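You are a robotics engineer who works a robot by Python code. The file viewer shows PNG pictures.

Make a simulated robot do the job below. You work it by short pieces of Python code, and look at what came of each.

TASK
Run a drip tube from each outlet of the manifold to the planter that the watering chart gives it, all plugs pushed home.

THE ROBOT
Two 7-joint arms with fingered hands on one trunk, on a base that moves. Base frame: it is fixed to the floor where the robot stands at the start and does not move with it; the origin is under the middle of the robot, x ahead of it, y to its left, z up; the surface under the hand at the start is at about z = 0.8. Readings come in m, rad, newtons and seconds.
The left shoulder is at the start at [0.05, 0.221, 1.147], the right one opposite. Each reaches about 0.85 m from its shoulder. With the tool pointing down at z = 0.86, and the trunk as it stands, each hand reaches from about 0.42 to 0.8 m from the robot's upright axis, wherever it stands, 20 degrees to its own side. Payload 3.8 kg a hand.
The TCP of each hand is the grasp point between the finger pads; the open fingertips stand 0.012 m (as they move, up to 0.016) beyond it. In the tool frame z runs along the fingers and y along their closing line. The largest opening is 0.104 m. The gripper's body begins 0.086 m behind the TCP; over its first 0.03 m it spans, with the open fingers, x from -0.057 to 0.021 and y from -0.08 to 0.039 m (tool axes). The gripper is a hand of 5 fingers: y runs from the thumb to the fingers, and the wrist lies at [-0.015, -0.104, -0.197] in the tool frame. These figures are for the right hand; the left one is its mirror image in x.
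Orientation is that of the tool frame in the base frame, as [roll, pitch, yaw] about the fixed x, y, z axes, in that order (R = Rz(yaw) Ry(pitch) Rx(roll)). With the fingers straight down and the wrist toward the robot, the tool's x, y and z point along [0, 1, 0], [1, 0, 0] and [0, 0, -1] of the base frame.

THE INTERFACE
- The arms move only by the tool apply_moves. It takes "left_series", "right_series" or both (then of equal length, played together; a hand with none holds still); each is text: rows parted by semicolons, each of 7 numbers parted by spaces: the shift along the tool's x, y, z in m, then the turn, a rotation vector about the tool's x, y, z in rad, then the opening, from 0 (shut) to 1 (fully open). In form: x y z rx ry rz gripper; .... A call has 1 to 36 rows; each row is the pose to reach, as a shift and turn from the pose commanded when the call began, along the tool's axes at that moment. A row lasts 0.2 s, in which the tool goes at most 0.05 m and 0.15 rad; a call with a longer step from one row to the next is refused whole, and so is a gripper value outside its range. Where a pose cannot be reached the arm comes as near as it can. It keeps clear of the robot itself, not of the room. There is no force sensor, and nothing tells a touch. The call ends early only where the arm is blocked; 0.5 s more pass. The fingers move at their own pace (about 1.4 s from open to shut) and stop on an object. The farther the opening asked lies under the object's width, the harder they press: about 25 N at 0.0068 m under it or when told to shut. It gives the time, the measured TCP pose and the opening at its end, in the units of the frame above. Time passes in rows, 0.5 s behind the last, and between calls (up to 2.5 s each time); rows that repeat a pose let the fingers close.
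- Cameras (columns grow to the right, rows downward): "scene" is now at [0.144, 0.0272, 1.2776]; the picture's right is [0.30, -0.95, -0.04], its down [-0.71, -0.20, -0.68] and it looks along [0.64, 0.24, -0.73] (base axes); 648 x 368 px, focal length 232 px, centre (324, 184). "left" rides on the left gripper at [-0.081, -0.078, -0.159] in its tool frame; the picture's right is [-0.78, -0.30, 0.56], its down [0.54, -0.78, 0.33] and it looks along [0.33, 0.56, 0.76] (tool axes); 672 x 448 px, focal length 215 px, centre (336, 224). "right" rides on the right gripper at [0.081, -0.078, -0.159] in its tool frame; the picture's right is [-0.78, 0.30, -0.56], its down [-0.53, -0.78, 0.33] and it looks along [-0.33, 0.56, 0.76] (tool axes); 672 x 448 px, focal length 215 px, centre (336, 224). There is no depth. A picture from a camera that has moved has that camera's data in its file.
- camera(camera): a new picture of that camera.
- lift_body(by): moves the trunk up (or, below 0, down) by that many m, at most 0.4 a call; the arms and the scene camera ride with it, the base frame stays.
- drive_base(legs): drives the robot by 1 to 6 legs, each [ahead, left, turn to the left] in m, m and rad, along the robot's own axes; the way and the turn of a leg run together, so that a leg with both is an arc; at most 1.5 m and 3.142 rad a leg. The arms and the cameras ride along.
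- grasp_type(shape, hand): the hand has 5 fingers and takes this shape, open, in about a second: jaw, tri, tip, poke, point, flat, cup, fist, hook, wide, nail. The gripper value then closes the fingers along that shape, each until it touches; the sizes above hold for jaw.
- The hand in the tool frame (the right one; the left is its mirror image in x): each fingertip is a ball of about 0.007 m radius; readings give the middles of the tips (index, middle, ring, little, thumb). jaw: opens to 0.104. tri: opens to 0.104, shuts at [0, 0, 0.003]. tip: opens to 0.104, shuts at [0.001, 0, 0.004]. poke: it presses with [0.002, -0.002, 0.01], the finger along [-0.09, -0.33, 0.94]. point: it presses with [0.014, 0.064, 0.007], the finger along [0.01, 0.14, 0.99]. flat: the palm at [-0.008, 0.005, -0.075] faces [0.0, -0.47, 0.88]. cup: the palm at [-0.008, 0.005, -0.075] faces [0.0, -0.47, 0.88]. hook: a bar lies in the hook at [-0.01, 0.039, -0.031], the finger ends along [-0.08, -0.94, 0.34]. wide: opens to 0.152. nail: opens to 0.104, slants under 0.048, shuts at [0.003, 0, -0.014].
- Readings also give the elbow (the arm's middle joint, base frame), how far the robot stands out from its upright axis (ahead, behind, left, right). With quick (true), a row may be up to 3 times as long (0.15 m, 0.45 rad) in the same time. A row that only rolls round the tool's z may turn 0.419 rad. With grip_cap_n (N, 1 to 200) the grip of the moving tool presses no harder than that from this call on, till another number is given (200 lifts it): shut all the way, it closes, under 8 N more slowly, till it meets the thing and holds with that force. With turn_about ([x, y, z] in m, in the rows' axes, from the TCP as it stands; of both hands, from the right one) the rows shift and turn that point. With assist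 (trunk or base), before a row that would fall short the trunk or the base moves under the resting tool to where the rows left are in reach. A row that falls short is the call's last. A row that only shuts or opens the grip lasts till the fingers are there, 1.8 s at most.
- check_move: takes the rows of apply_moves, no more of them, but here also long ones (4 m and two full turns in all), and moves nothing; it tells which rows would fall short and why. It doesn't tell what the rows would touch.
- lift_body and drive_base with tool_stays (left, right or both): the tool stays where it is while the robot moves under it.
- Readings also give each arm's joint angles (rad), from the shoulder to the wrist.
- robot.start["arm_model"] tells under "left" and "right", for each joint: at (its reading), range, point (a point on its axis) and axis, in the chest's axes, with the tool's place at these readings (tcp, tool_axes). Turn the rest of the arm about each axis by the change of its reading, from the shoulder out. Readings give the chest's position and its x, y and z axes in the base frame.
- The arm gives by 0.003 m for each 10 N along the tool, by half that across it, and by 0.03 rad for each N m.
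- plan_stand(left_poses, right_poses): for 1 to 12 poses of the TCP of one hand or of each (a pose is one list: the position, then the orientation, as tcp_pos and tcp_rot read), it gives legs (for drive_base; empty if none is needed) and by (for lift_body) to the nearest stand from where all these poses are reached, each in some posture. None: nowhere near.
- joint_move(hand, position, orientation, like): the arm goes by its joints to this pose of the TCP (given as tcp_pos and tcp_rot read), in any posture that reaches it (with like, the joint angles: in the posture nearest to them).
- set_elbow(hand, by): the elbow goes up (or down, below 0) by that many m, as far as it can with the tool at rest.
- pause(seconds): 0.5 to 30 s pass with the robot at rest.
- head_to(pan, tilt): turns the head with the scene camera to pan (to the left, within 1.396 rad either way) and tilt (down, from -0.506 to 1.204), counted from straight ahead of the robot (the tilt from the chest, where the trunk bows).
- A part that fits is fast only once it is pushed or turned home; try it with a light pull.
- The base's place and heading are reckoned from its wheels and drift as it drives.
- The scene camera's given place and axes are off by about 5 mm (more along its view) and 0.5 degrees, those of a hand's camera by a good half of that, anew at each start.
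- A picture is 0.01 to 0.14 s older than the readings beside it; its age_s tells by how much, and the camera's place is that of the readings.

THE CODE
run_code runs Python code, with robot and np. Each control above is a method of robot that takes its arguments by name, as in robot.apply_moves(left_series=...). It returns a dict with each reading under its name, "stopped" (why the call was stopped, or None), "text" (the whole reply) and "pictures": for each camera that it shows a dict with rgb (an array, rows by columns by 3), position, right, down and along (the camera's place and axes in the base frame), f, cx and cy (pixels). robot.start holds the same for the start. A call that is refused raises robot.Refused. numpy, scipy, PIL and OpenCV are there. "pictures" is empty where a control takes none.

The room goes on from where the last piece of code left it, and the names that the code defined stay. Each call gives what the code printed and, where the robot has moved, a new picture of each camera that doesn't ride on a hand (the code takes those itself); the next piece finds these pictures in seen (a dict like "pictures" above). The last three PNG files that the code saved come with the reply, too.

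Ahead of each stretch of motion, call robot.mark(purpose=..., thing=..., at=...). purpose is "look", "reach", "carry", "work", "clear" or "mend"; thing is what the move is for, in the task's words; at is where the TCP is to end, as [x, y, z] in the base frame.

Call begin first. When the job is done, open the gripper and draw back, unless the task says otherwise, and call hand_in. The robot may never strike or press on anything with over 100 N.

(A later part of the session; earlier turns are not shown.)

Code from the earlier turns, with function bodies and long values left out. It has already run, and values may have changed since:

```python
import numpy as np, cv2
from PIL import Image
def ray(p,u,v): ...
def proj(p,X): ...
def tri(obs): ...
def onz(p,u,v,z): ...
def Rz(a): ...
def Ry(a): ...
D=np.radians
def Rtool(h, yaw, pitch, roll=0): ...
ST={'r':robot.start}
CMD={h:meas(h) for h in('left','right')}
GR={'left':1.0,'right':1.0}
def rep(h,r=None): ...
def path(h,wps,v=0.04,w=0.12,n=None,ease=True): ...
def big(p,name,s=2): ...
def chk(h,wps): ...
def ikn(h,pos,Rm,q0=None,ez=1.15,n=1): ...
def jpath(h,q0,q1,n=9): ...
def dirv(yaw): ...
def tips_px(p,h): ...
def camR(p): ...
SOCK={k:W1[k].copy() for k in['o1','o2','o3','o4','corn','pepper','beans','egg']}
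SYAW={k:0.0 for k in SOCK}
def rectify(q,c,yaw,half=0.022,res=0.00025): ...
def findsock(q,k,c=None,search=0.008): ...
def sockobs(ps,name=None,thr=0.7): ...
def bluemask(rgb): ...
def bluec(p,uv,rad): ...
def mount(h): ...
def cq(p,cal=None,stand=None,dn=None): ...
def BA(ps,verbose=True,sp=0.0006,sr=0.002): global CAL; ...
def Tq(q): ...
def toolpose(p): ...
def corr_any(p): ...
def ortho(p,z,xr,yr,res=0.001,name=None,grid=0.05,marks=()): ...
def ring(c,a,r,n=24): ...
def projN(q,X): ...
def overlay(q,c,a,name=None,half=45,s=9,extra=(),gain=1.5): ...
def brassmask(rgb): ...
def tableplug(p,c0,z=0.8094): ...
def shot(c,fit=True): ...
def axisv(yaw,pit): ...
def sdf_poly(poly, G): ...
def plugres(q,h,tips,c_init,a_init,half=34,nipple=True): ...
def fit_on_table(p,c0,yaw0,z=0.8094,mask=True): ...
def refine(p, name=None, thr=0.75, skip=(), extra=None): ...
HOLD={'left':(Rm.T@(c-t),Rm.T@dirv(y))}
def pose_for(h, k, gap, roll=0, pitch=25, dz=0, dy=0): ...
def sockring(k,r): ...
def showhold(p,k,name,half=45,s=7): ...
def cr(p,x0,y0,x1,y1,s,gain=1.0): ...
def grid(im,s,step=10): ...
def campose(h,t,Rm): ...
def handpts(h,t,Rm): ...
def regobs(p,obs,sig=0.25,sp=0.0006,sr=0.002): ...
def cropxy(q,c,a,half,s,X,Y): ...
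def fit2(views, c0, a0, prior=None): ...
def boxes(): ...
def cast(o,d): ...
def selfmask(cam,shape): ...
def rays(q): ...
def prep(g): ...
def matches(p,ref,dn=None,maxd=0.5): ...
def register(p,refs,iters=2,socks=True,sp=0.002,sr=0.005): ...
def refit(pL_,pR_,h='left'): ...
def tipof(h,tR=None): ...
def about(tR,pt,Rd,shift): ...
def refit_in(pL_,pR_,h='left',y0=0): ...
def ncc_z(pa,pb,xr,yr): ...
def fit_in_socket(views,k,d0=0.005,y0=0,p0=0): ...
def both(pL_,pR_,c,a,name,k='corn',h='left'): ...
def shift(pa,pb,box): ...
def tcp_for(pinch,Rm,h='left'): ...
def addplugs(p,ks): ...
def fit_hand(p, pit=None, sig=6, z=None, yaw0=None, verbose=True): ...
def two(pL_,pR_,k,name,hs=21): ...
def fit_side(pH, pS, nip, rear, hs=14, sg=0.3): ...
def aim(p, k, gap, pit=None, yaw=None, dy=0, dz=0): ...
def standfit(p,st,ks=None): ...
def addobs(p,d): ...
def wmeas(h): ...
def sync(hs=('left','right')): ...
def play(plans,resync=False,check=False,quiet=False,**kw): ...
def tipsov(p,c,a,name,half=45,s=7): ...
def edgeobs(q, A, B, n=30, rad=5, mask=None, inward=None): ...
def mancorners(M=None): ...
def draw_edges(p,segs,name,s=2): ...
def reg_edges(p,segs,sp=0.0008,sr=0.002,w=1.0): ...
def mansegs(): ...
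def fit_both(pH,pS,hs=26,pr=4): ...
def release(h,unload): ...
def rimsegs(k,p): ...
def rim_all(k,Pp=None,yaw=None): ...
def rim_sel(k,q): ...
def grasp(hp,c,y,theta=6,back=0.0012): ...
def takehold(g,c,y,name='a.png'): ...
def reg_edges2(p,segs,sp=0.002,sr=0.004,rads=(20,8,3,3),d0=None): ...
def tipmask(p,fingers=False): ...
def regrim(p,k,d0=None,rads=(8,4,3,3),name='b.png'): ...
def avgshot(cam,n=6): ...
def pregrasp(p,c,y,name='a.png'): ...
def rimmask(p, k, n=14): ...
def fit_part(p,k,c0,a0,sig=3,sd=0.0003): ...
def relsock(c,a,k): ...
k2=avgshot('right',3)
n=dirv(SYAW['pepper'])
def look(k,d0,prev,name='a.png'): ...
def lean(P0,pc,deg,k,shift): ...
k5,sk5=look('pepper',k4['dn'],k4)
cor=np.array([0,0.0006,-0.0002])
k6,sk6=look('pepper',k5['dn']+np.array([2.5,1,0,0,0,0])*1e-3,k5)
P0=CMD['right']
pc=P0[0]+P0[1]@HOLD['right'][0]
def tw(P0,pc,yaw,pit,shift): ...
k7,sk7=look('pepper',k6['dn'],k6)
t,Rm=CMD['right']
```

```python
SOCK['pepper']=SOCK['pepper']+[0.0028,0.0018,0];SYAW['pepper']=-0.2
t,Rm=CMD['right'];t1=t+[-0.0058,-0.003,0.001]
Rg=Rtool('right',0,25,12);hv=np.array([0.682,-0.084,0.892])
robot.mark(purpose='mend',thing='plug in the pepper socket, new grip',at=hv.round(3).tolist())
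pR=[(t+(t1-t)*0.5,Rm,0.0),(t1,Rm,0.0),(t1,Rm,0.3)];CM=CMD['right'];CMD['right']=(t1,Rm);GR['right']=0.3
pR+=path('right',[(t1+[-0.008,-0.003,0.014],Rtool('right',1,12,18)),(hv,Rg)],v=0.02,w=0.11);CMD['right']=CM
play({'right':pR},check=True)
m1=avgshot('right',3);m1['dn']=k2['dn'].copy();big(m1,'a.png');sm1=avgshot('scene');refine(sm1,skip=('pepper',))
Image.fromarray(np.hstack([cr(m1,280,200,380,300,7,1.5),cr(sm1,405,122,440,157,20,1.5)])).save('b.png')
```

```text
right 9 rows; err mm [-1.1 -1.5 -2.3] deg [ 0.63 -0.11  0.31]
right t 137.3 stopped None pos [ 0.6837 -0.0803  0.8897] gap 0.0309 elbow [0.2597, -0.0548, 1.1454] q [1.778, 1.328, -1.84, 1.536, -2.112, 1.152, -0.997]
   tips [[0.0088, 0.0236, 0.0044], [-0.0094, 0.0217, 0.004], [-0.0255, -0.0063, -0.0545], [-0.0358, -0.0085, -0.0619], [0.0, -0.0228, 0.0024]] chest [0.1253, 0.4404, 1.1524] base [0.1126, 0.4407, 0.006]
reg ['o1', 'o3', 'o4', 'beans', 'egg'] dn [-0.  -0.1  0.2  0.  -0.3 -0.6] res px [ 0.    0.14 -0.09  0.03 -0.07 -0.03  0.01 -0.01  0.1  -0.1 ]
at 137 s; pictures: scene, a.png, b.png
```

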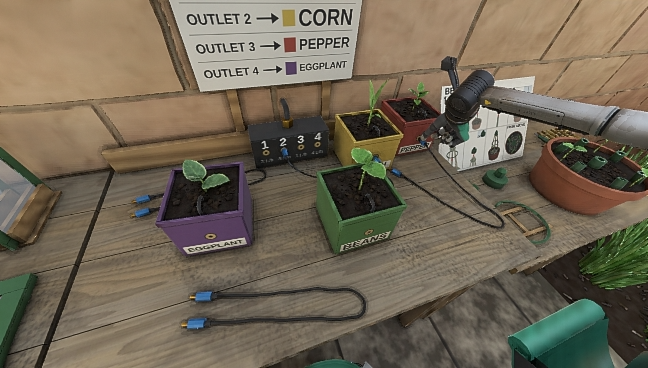

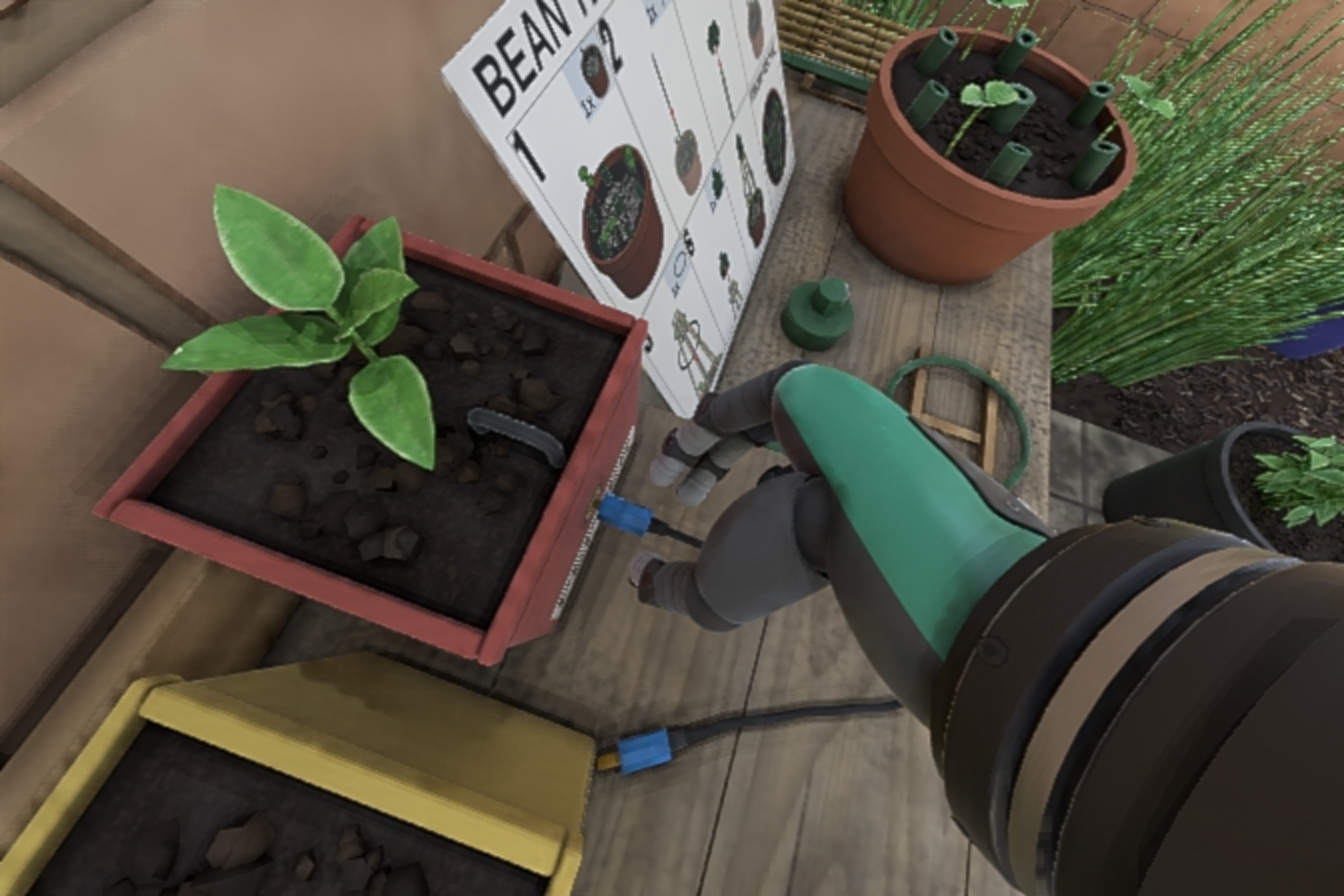

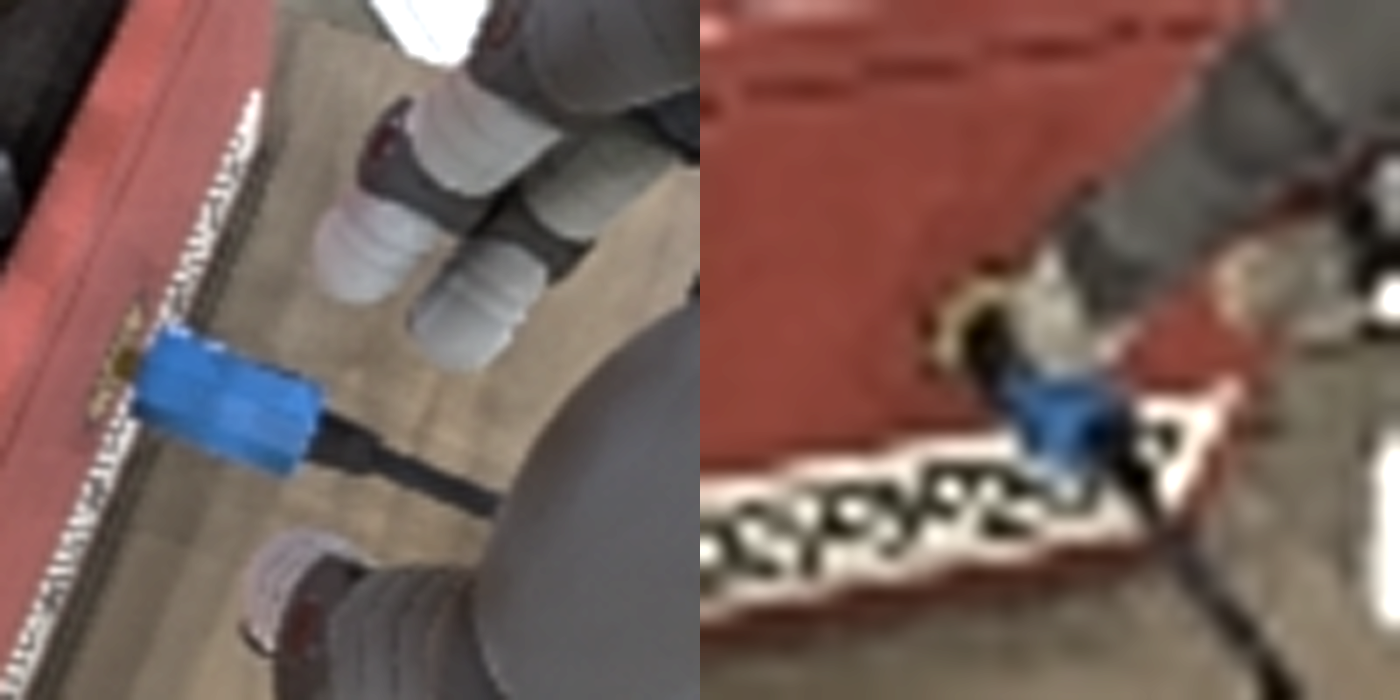

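```python
Sp,_=rim_all('pepper')
reg_edges2(m1,[Sp[0],Sp[1],Sp[2],Sp[7]] if 2 in rim_sel('pepper',cq(m1)) else [Sp[0],Sp[1],Sp[6],Sp[7]],rads=(5,3,3),d0=k2['dn'].copy());draw_edges(m1,Sp,'b.png')
print(rim_sel('pepper',cq(m1)),cq(m1)['position'])
cc,aa,dd=fit_in_socket([(cq(m1),'right',tipmask(m1,True),30)],'pepper',d0=0.008);print(cc,aa)
A=overlay(cq(m1),cc,aa,half=28,s=11,extra=[(sockring('pepper',0.0096),(0,255,255))])
B=overlay(cq(sm1),cc,aa,half=14,s=22,extra=[(sockring('pepper',0.0096),(0,255,255))])
Image.fromarray(np.vstack([A,B])).save('a.png')
```

```text
5 edges 194 med 0.36 dn [-0.6  3.5 -2.2  0.9  1.4  4.2]
3 edges 206 med 0.20 dn [-0.5  4.  -1.4  1.  -1.8  6.2]
3 edges 205 med 0.23 dn [-0.4  4.1 -1.3  1.  -2.3  6.7]
[0, 1, 2] [ 0.68618087 -0.03969184  1.08167925]
depth mm 6.9 yaw 3.5 pitch 13.0 cost 7.9
[ 0.70212488 -0.08182262  0.85945574] [0.97265177 0.05564435 0.22550441]
at 137 s; pictures: b.png, a.png
```

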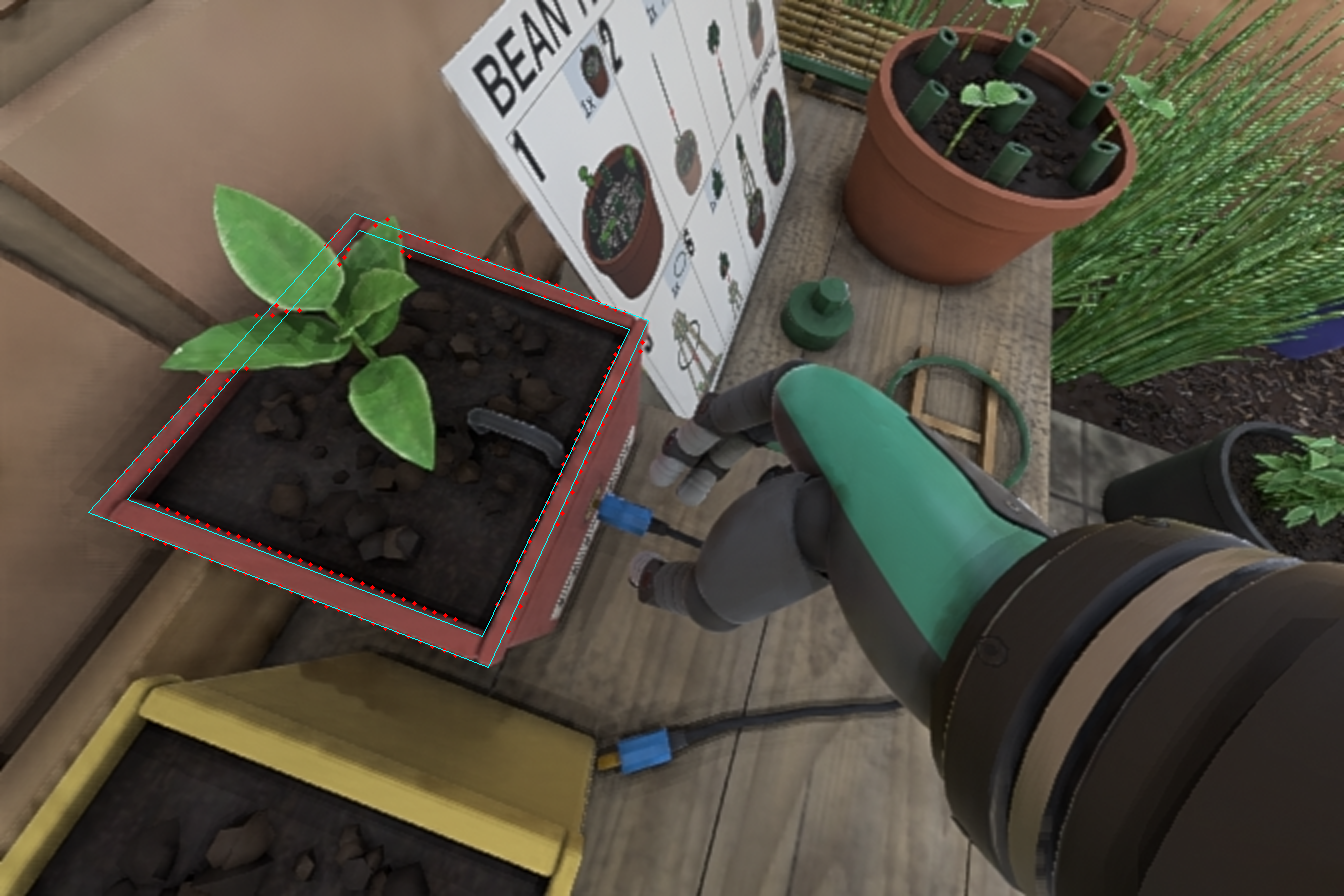

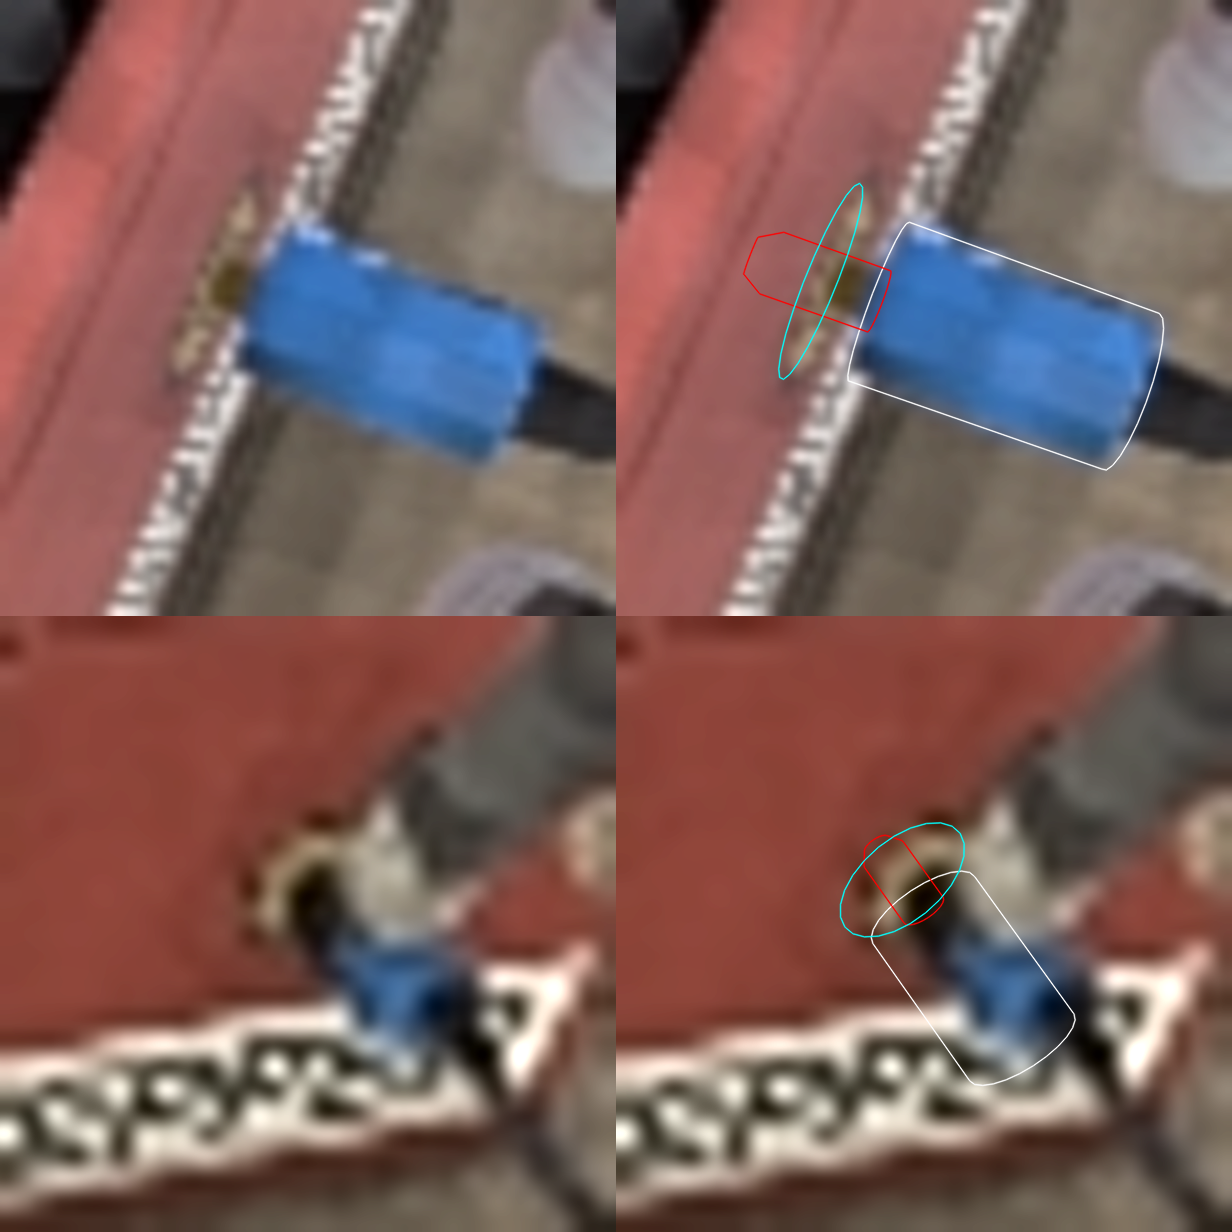

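```python
u0=proj(cq(sm1),cc+aa*0.008);x0,y0=int(u0[0]-14),int(u0[1]-14);us=np.array([x0+313/22,y0+(886-616)/22])
u1=proj(cq(m1),cc+aa*0.008);x1,y1=int(u1[0]-28),int(u1[1]-28);uh=np.array([x1+216/11,y1+284/11])
m1b=dict(m1);m1b['dn']=k2['dn'].copy()
print(us,proj(cq(sm1),SOCK['pepper']),uh,proj(cq(m1),SOCK['pepper']),tri([(cq(sm1),*us),(cq(m1b),*uh)]),onz(cq(sm1),*us,0.8636),onz(cq(m1b),*uh,0.8636))
def pinto(p,X,u,w=None):
    p=dict(p);q=cq(p);o,d=ray(q,*u);v=X-o;sh=v-d*(v@d);p['dn']=p['dn'].copy();p['dn'][:3]+=p['_R'].T@sh;return p
mh=pinto(m1,SOCK['pepper'],uh);ms=pinto(sm1,SOCK['pepper'],us)
t,Rm=toolpose(mh);th=t+Rm@np.array(m1['st']['right_fingertips'][4])
cc,aa,dd=fit_in_socket([(cq(mh),'right',tipmask(mh,True),30),(cq(ms),'scene',[(SOCK['pepper'],0.016),(th,0.011)],10)],'pepper',d0=0.008);print(cc,aa)
A=overlay(cq(mh),cc,aa,half=28,s=11,extra=[(sockring('pepper',0.0096),(0,255,255))])
B=overlay(cq(ms),cc,aa,half=14,s=22,extra=[(sockring('pepper',0.0096),(0,255,255))])
Image.fromarray(np.vstack([A,B])).save('a.png')
```

```text
[419.22727273 138.27272727] [417.9900161 137.9949648] [296.63636364 251.81818182] [295.66279313 251.4897198 ] (array([ 0.71781207, -0.08382241,  0.8635652 ]), [array([-0., -0.]), array([ 0., -0.])]) [ 0.71774968 -0.08380559  0.8636    ] [ 0.71783154 -0.08379187  0.8636    ]
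depth mm 8.2 yaw 2.7 pitch 9.4 cost 9.7
[ 0.7032045  -0.08152874  0.86081234] [0.9856016  0.04276449 0.16358694]
at 137 s; pictures: a.png
```

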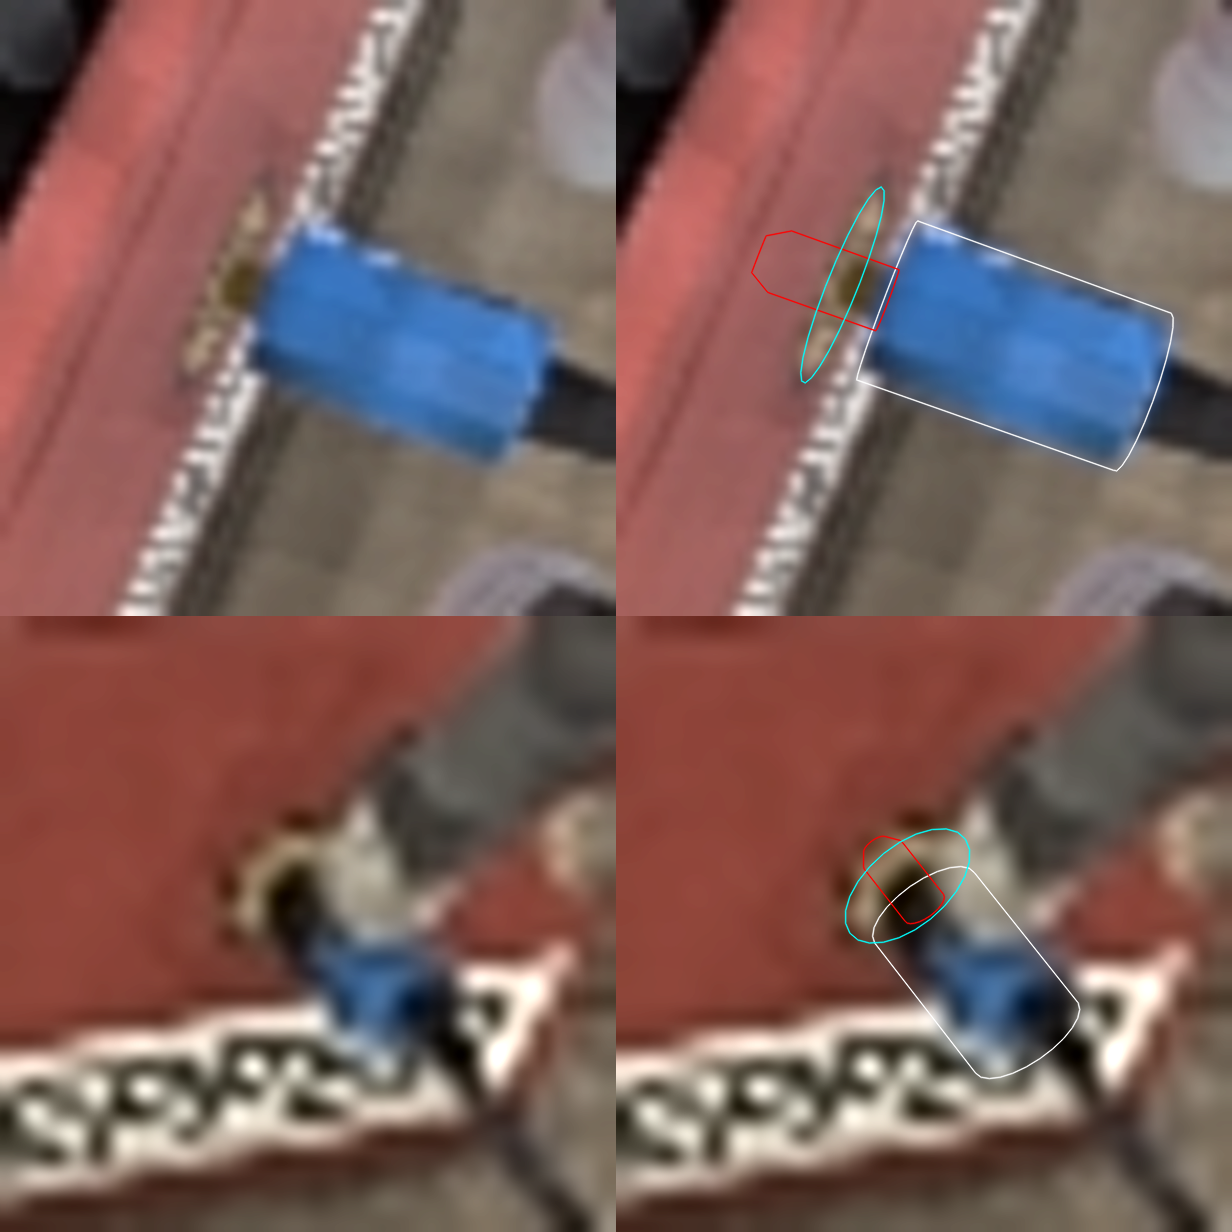

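```python
sh=np.array([0.7178,-0.0838,0.8636])-SOCK['pepper'];SOCK['pepper']=SOCK['pepper']+sh;cc=cc+sh;cc[2]+=0.0005
m1=m1b;CMD['right']=toolpose(m1)
Rg=Rtool('right',0.5,25,12);tg=cc-0.001*aa-Rg@np.array([0.0005,0.0,0.0015])
robot.mark(purpose='reach',thing='plug in the pepper socket',at=tg.round(3).tolist())
r=robot.grasp_type(shape='tip',hand='right');ST['r']=r;GR['right']=1.0;rep('right')
t,Rm=CMD['right']
play({'right':path('right',[(t+(tg-t)*0.3+[0,0,0.002],Rg,0.45),(tg,Rg,0.26)],v=0.009)},check=True)
m2=avgshot('right',3);m2['dn']=m1['dn'].copy();sm2=avgshot('scene');refine(sm2,skip=('pepper',))
Sp,_=rim_all('pepper');reg_edges2(m2,[Sp[0],Sp[1],Sp[2],Sp[7]],rads=(5,3,3),d0=m1['dn'].copy());draw_edges(m2,Sp,'b.png')
def tipsrel(p,c,a):
    t,Rm=toolpose(p);tp=np.array(p['st']['right_fingertips']);print('plug in tool',(Rm.T@(c-t)).round(4),'tips',tp[[0,1,4]].tolist())
cc2,aa2,dd=fit_in_socket([(cq(m2),'right',tipmask(m2,True),30)],'pepper',d0=0.008,p0=8);tipsrel(m2,cc2,aa2);tipsrel(m2,cc,aa)
tipsov(m2,cc,aa,'a.png');
```

```text
right t 138.2 stopped None pos [ 0.6837 -0.0806  0.8895] gap 0.099 elbow [0.2597, -0.0548, 1.1454] q [1.778, 1.326, -1.84, 1.532, -2.11, 1.152, -1.0]
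   tips [[0.0002, 0.059, 0.0019], [-0.0086, -0.0039, -0.0436], [-0.0255, -0.0063, -0.0545], [-0.0358, -0.0085, -0.0619], [-0.0005, -0.059, 0.0018]] chest [0.1254, 0.4403, 1.1524] base [0.1126, 0.4406, 0.006]
right 6 rows; err mm [ 1.5 -2.7 -2.8] deg [ 0.24  0.16 -0.15]
right t 139.9 stopped None pos [ 0.7032 -0.0823  0.8595] gap 0.0301 elbow [0.2912, -0.0463, 1.1441] q [1.784, 1.232, -1.937, 1.417, -2.089, 1.063, -0.972]
   tips [[0.0008, 0.0174, 0.0029], [-0.0087, -0.0036, -0.0488], [-0.025, -0.007, -0.0555], [-0.0358, -0.0085, -0.0619], [0.0009, -0.0204, 0.0023]] chest [0.125, 0.4414, 1.1504] base [0.1126, 0.4406, 0.006]
reg ['o1', 'o3', 'o4', 'beans', 'egg'] dn [ 0.  -0.1  0.2  0.1 -0.2 -1.1] res px [-0.02  0.07 -0.1   0.05 -0.08 -0.    0.07 -0.06  0.08 -0.06]
5 edges 196 med 0.20 dn [ 2.   2.9 -2.9  1.1  2.3  4.4]
3 edges 192 med 0.18 dn [ 2.   2.5 -3.  -1.3  2.9  3.8]
3 edges 191 med 0.18 dn [ 2.   2.4 -3.  -1.6  2.8  3.6]
depth mm 7.1 yaw 3.2 pitch 3.9 cost 13.0
plug in tool [ 0.0022 -0.0012 -0.0013] tips [[0.0008, 0.0174, 0.0029], [-0.0087, -0.0036, -0.0488], [0.0009, -0.0204, 0.0023]]
plug in tool [ 0.0028 -0.0011  0.0002] tips [[0.0008, 0.0174, 0.0029], [-0.0087, -0.0036, -0.0488], [0.0009, -0.0204, 0.0023]]
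crop origin [276 212]
at 140 s; pictures: scene, b.png, a.png
```

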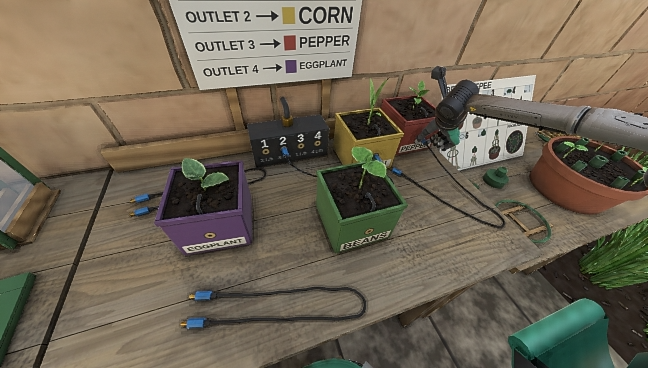

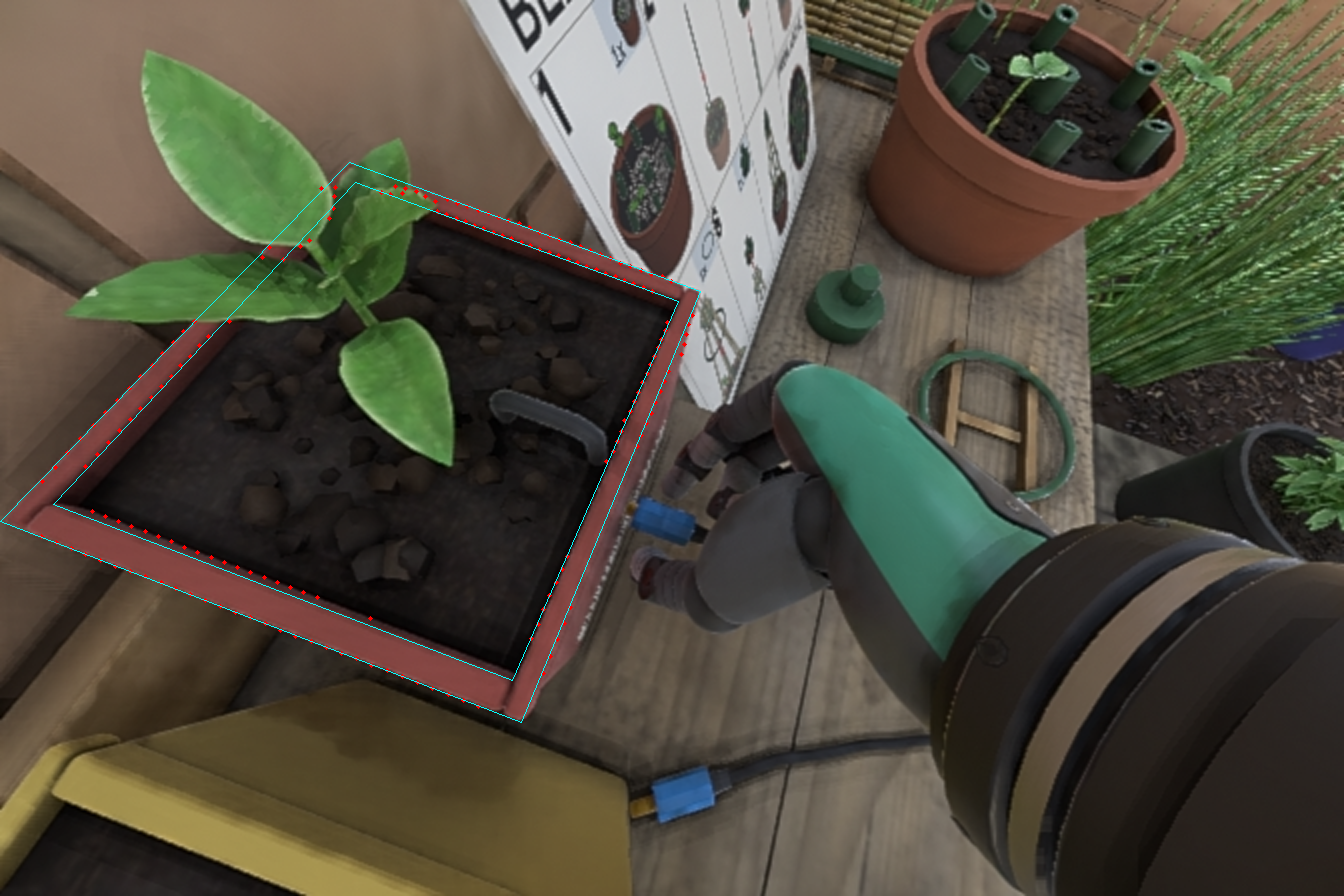

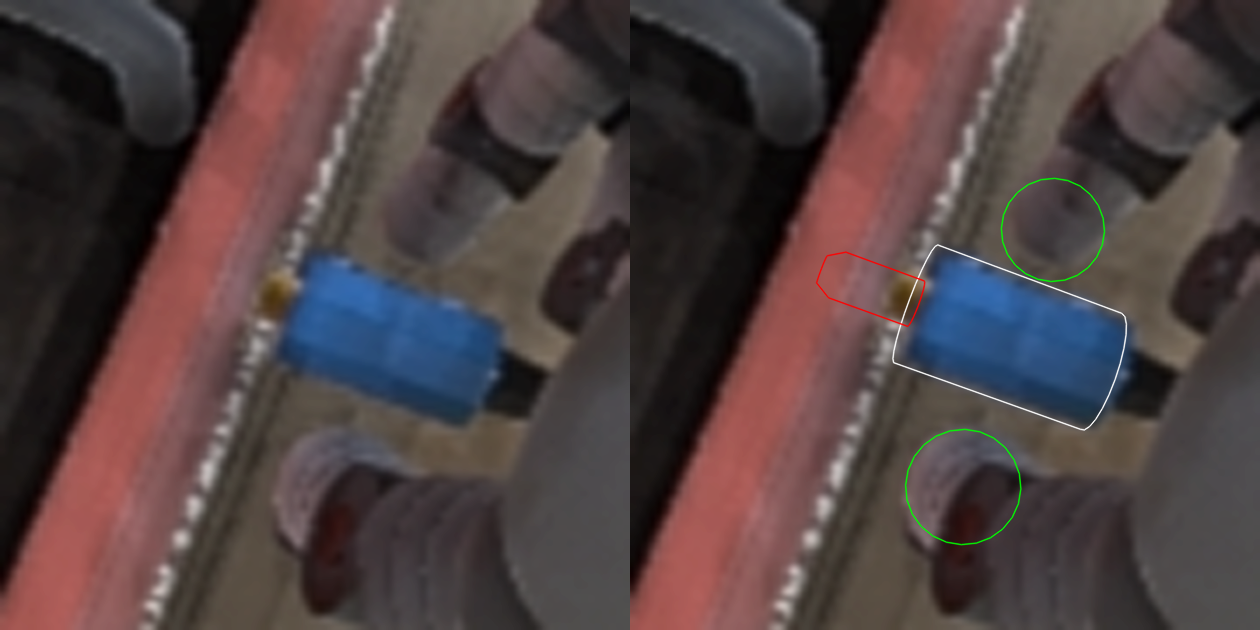

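```python
CMD['right']=toolpose(m2);t,Rm=CMD['right']
robot.mark(purpose='work',thing='plug pushed home in the pepper planter',at=(t+[0.006,0,0.002]).round(3).tolist())
play({'right':[(t,Rm,0.0)]+[(t+np.array(d)*1e-3,Rm,0.0) for d in ((1.5,0.5,1.5),(4.5,1,2.3),(7.5,1.3,2.3),(10.5,1.5,2.3))]})
def look2(prev,name='a.png'):
    p=avgshot('right',2);p=avgshot('right',3);Sp,_=rim_all('pepper');reg_edges2(p,[Sp[0],Sp[1],Sp[2],Sp[7]],rads=(6,3,3),d0=prev['dn'].copy());draw_edges(p,Sp,'b.png')
    Image.fromarray(np.hstack([cr(a,295,225,365,295,9,1.6) for a in (prev,p)])).save(name);print(toolpose(p)[0]-SOCK['pepper']);return p
m3=look2(m2);print(toolpose(m2)[0]-SOCK['pepper'])
```

```text
right 5 rows; err mm [-4.7 -3.2 -2.5] deg [-0.08  0.63  0.03]
right t 141.4 stopped None pos [ 0.707  -0.082   0.8599] gap 0.0145 elbow [0.3006, -0.0412, 1.1412] q [1.778, 1.204, -1.934, 1.388, -2.077, 1.073, -0.979]
   tips [[0.0015, 0.0096, 0.0017], [-0.0089, -0.0034, -0.0575], [-0.0248, -0.0045, -0.0654], [-0.0375, -0.0042, -0.0695], [-0.0012, -0.0112, 0.0013]] chest [0.1226, 0.4413, 1.1503] base [0.1124, 0.4407, 0.004]
6 edges 188 med 0.18 dn [ 3.2  3.5 -2.3  6.3  0.1  7.1]
3 edges 179 med 0.16 dn [ 3.3  2.3 -2.6 -0.2  0.9  5. ]
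3 edges 177 med 0.14 dn [ 3.3  2.2 -2.6 -0.8  1.1  4.7]
[-0.01643789 -0.00091592 -0.00292456]
[-0.01944524 -0.00162402 -0.00354604]
at 141 s; pictures: scene, b.png, a.png
```

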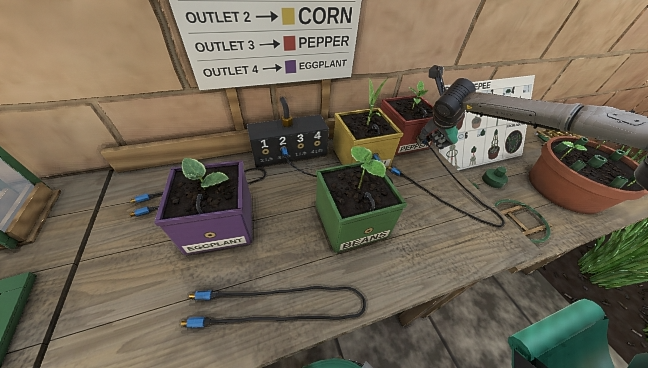

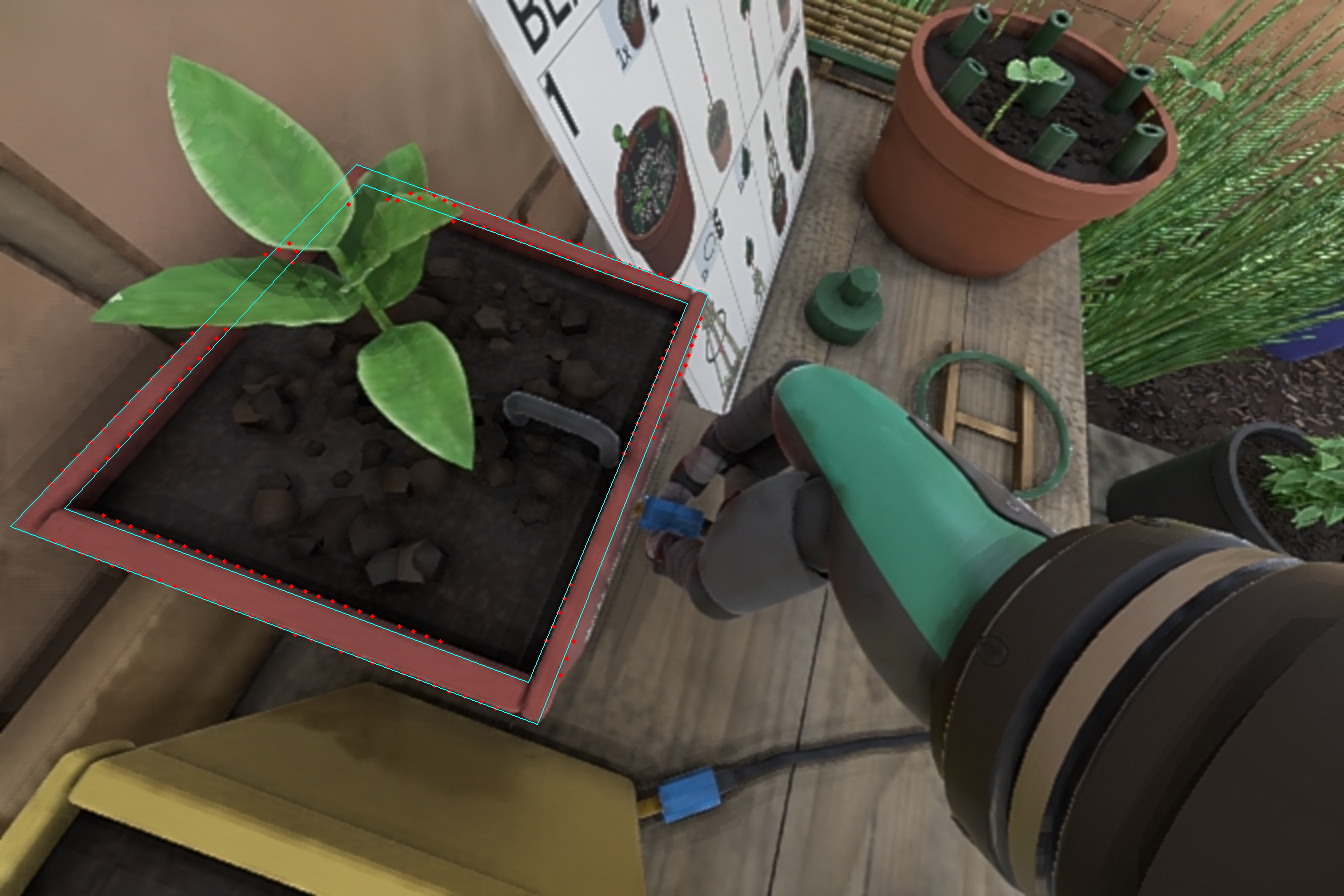

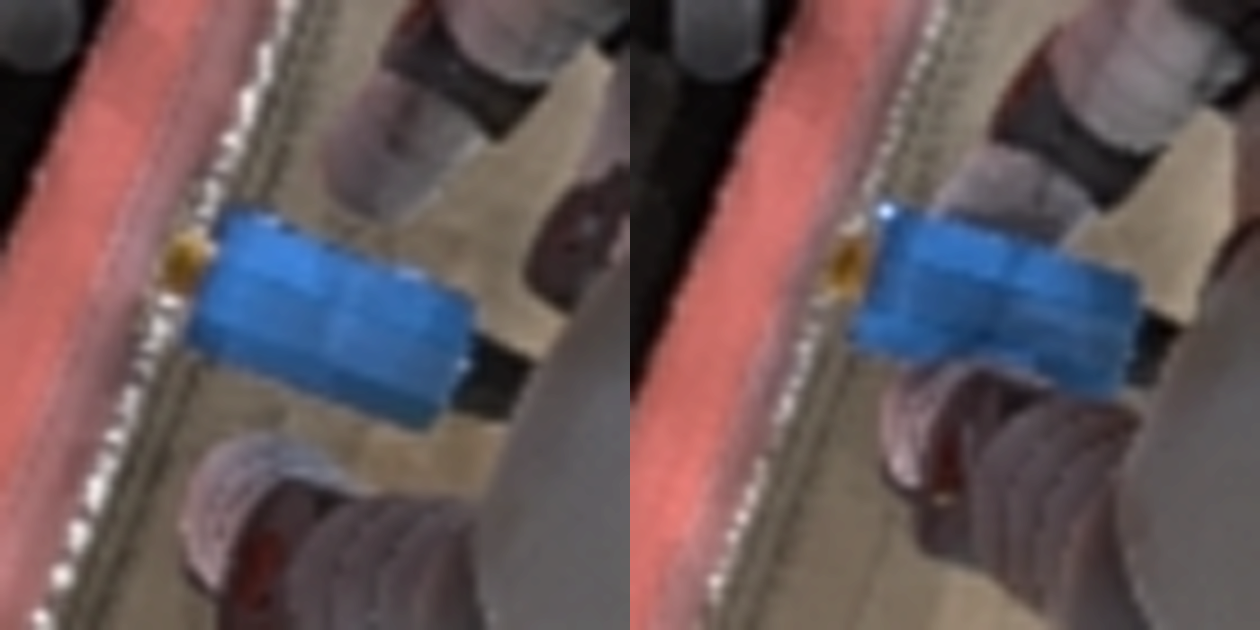

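```python
for nm in ['p3','p4','p5','p6','p7','p8','p9']:
    p=globals()[nm];s=p['st'];print(nm,p['cam'],s['t'],s['left_tcp_pos'],s['left_finger_gap'],np.array(s['left_fingertips'])[[0,4]].tolist(),s['chest position'],s['robot x, y, heading'])
for nm in ['n2','n3','n4','n5','k2','k4','k5','k6','k8','m2','m3']:
    p=globals()[nm];s=p['st'];print(nm,s['t'],s['right_tcp_pos'],s['chest position'],np.array(s['chest axes'])[0],s['robot x, y, heading'],s['right_joint angles'])
Image.fromarray(np.vstack([np.hstack([cr(globals()[nm],290,215,380,305,4,1.4) for nm in ['p5','p6','p7']]),np.hstack([cr(globals()[nm],290,215,380,305,4,1.4) for nm in ['p8','p9','n4']])])).save('a.png')
```

```text
p3 left 24.6 [0.6471, 0.0948, 0.8701] 0.0092 [[-0.0056, 0.0083, 0.0038], [0.0001, -0.01, 0.0017]] [0.0687, -0.0005, 1.1529] [0.0567, 0.0013, -0.001]
p4 left 25.9 [0.6558, 0.0943, 0.8706] 0.004 [[-0.0023, 0.0072, 0.0031], [0.0014, -0.0067, 0.0022]] [0.0682, -0.0008, 1.1529] [0.0567, 0.0013, -0.001]
p5 left 27.2 [0.643, 0.0942, 0.8727] 0.0283 [[-0.001, 0.0208, 0.0026], [0.0, -0.0224, 0.0026]] [0.0691, -0.0003, 1.1523] [0.0568, 0.0013, -0.001]
p6 left 29.5 [0.6466, 0.0946, 0.8594] 0.0063 [[-0.0024, 0.0104, 0.0039], [-0.0001, -0.0088, 0.0019]] [0.0691, -0.0001, 1.1523] [0.0568, 0.0013, -0.001]
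p7 left 30.6 [0.6519, 0.0936, 0.8598] 0.0063 [[-0.0003, 0.0092, 0.0043], [0.0015, -0.0083, 0.0016]] [0.0669, -0.0001, 1.1517] [0.0545, -0.0025, -0.003]
p8 left 31.5 [0.6572, 0.0929, 0.8595] 0.0062 [[-0.0002, 0.0108, 0.0045], [0.0015, -0.0083, 0.0016]] [0.0672, 0.0001, 1.1516] [0.0547, -0.0025, -0.003]
p9 left 32.2 [0.657, 0.0925, 0.8592] 0.0062 [[-0.0019, 0.0102, 0.0035], [0.0005, -0.0092, 0.0027]] [0.0698, -0.0001, 1.1537] [0.055, -0.0026, -0.003]
n2 81.8 [0.7548, 0.3311, 0.8589] [0.1241, 0.4419, 1.1501] [ 0.9898  0.0079 -0.1424] [0.1126, 0.4406, 0.006] [1.593, 0.283, -1.576, 0.99, -1.923, 1.613, -0.768]
n3 82.8 [0.7593, 0.3299, 0.8578] [0.1236, 0.4416, 1.1501] [ 0.9898  0.0078 -0.142 ] [0.1126, 0.4406, 0.006] [1.593, 0.258, -1.576, 0.941, -1.923, 1.606, -0.791]
n4 84.0 [0.7663, 0.3305, 0.8591] [0.1231, 0.4418, 1.1516] [ 0.9899  0.0079 -0.1413] [0.1125, 0.4406, 0.006] [1.597, 0.216, -1.576, 0.85, -1.92, 1.595, -0.838]
n5 84.9 [0.7662, 0.3307, 0.8591] [0.125, 0.442, 1.1503] [ 0.9897  0.0083 -0.143 ] [0.1129, 0.4407, 0.006] [1.597, 0.246, -1.578, 0.911, -1.925, 1.595, -0.805]
k2 129.2 [0.6899, -0.0792, 0.8663] [0.1258, 0.4418, 1.153] [ 0.99    0.008  -0.1405] [0.1126, 0.4406, 0.006] [1.752, 1.093, -1.838, 1.121, -1.768, 1.283, -1.449]
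k4 131.0 [0.6971, -0.0776, 0.8676] [0.1237, 0.4404, 1.1529] [ 0.9902  0.0077 -0.1397] [0.1126, 0.4406, 0.004] [1.742, 1.051, -1.833, 1.059, -1.756, 1.283, -1.466]
k5 131.8 [0.7, -0.0787, 0.8665] [0.1227, 0.4421, 1.1537] [ 0.9903  0.0076 -0.1389] [0.1125, 0.4407, 0.004] [1.737, 1.075, -1.827, 1.091, -1.768, 1.241, -1.44]
k6 132.8 [0.7033, -0.0798, 0.8669] [0.1211, 0.4408, 1.1536] [ 0.9904  0.0075 -0.1377] [0.1125, 0.4406, 0.004] [1.728, 1.049, -1.824, 1.045, -1.759, 1.243, -1.459]
k8 134.4 [0.705, -0.0803, 0.8662] [0.122, 0.4413, 1.1522] [ 0.9904  0.0078 -0.138 ] [0.1126, 0.4406, 0.004] [1.726, 1.026, -1.82, 1.011, -1.744, 1.26, -1.504]
m2 139.9 [0.7032, -0.0823, 0.8595] [0.125, 0.4414, 1.1504] [ 0.9897  0.008  -0.143 ] [0.1126, 0.4406, 0.006] [1.784, 1.232, -1.937, 1.417, -2.089, 1.063, -0.972]
m3 141.4 [0.707, -0.082, 0.8599] [0.1226, 0.4413, 1.1503] [ 0.9899  0.0071 -0.1413] [0.1124, 0.4407, 0.004] [1.778, 1.204, -1.934, 1.388, -2.077, 1.073, -0.979]
at 141 s; pictures: a.png
```

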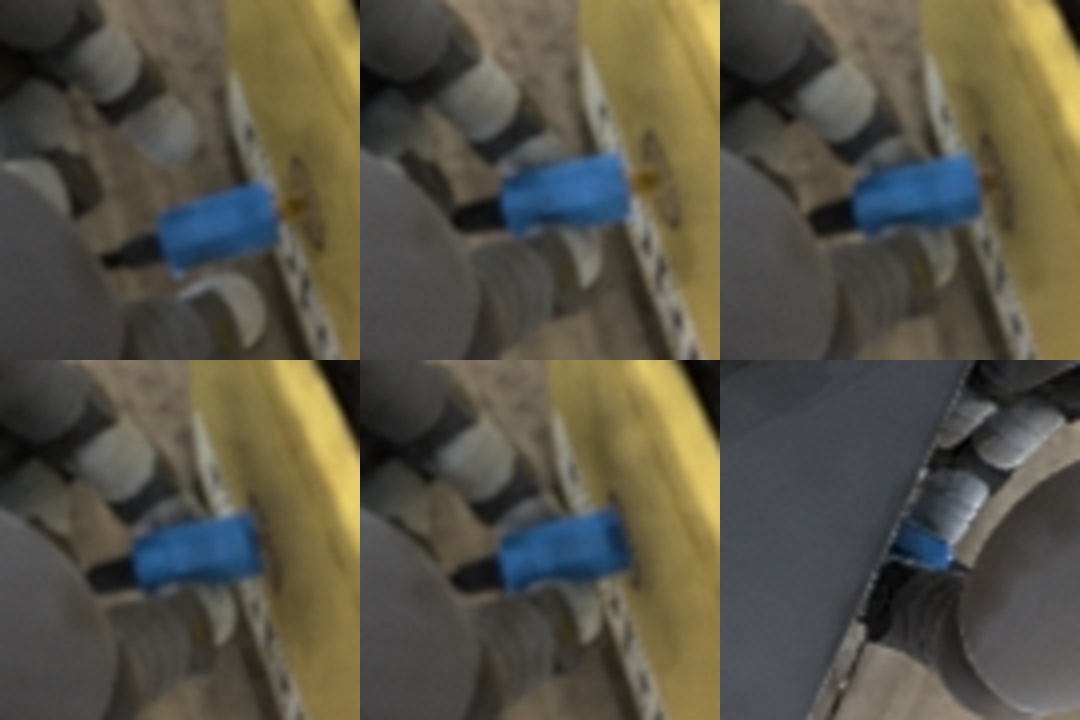

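```python
t,Rm=CMD['right']
play({'right':[(t+np.array(d)*1e-3,Rm,0.0) for d in ((0,1.6,1.0),(0.5,3.2,2.0),(2.2,3.8,2.2),(4,4.2,2.2))]})
m4=look2(m3)
```

```text
right 4 rows; err mm [-6.4 -5.8 -6.2] deg [-0.08  0.63 -0.08]
right t 142.5 stopped None pos [ 0.7093 -0.0804  0.8584] gap 0.0141 elbow [0.3022, -0.037, 1.1441] q [1.775, 1.192, -1.929, 1.377, -2.077, 1.079, -0.976]
   tips [[0.0008, 0.0102, 0.002], [-0.0089, -0.0034, -0.0575], [-0.025, -0.0037, -0.0657], [-0.0363, -0.0051, -0.0714], [-0.0012, -0.0096, 0.0013]] chest [0.1234, 0.4408, 1.1506] base [0.1126, 0.4407, 0.004]
6 edges 185 med 0.43 dn [ 0.8  6.1 -1.2 16.   4.6  6.3]
3 edges 165 med 0.14 dn [ 1.1  4.1 -0.9  2.4  2.4  3.7]
3 edges 174 med 0.14 dn [ 1.2  3.6 -0.8 -0.9  1.9  3. ]
[-0.01242267  0.000965   -0.00229863]
at 143 s; pictures: scene, b.png, a.png
```

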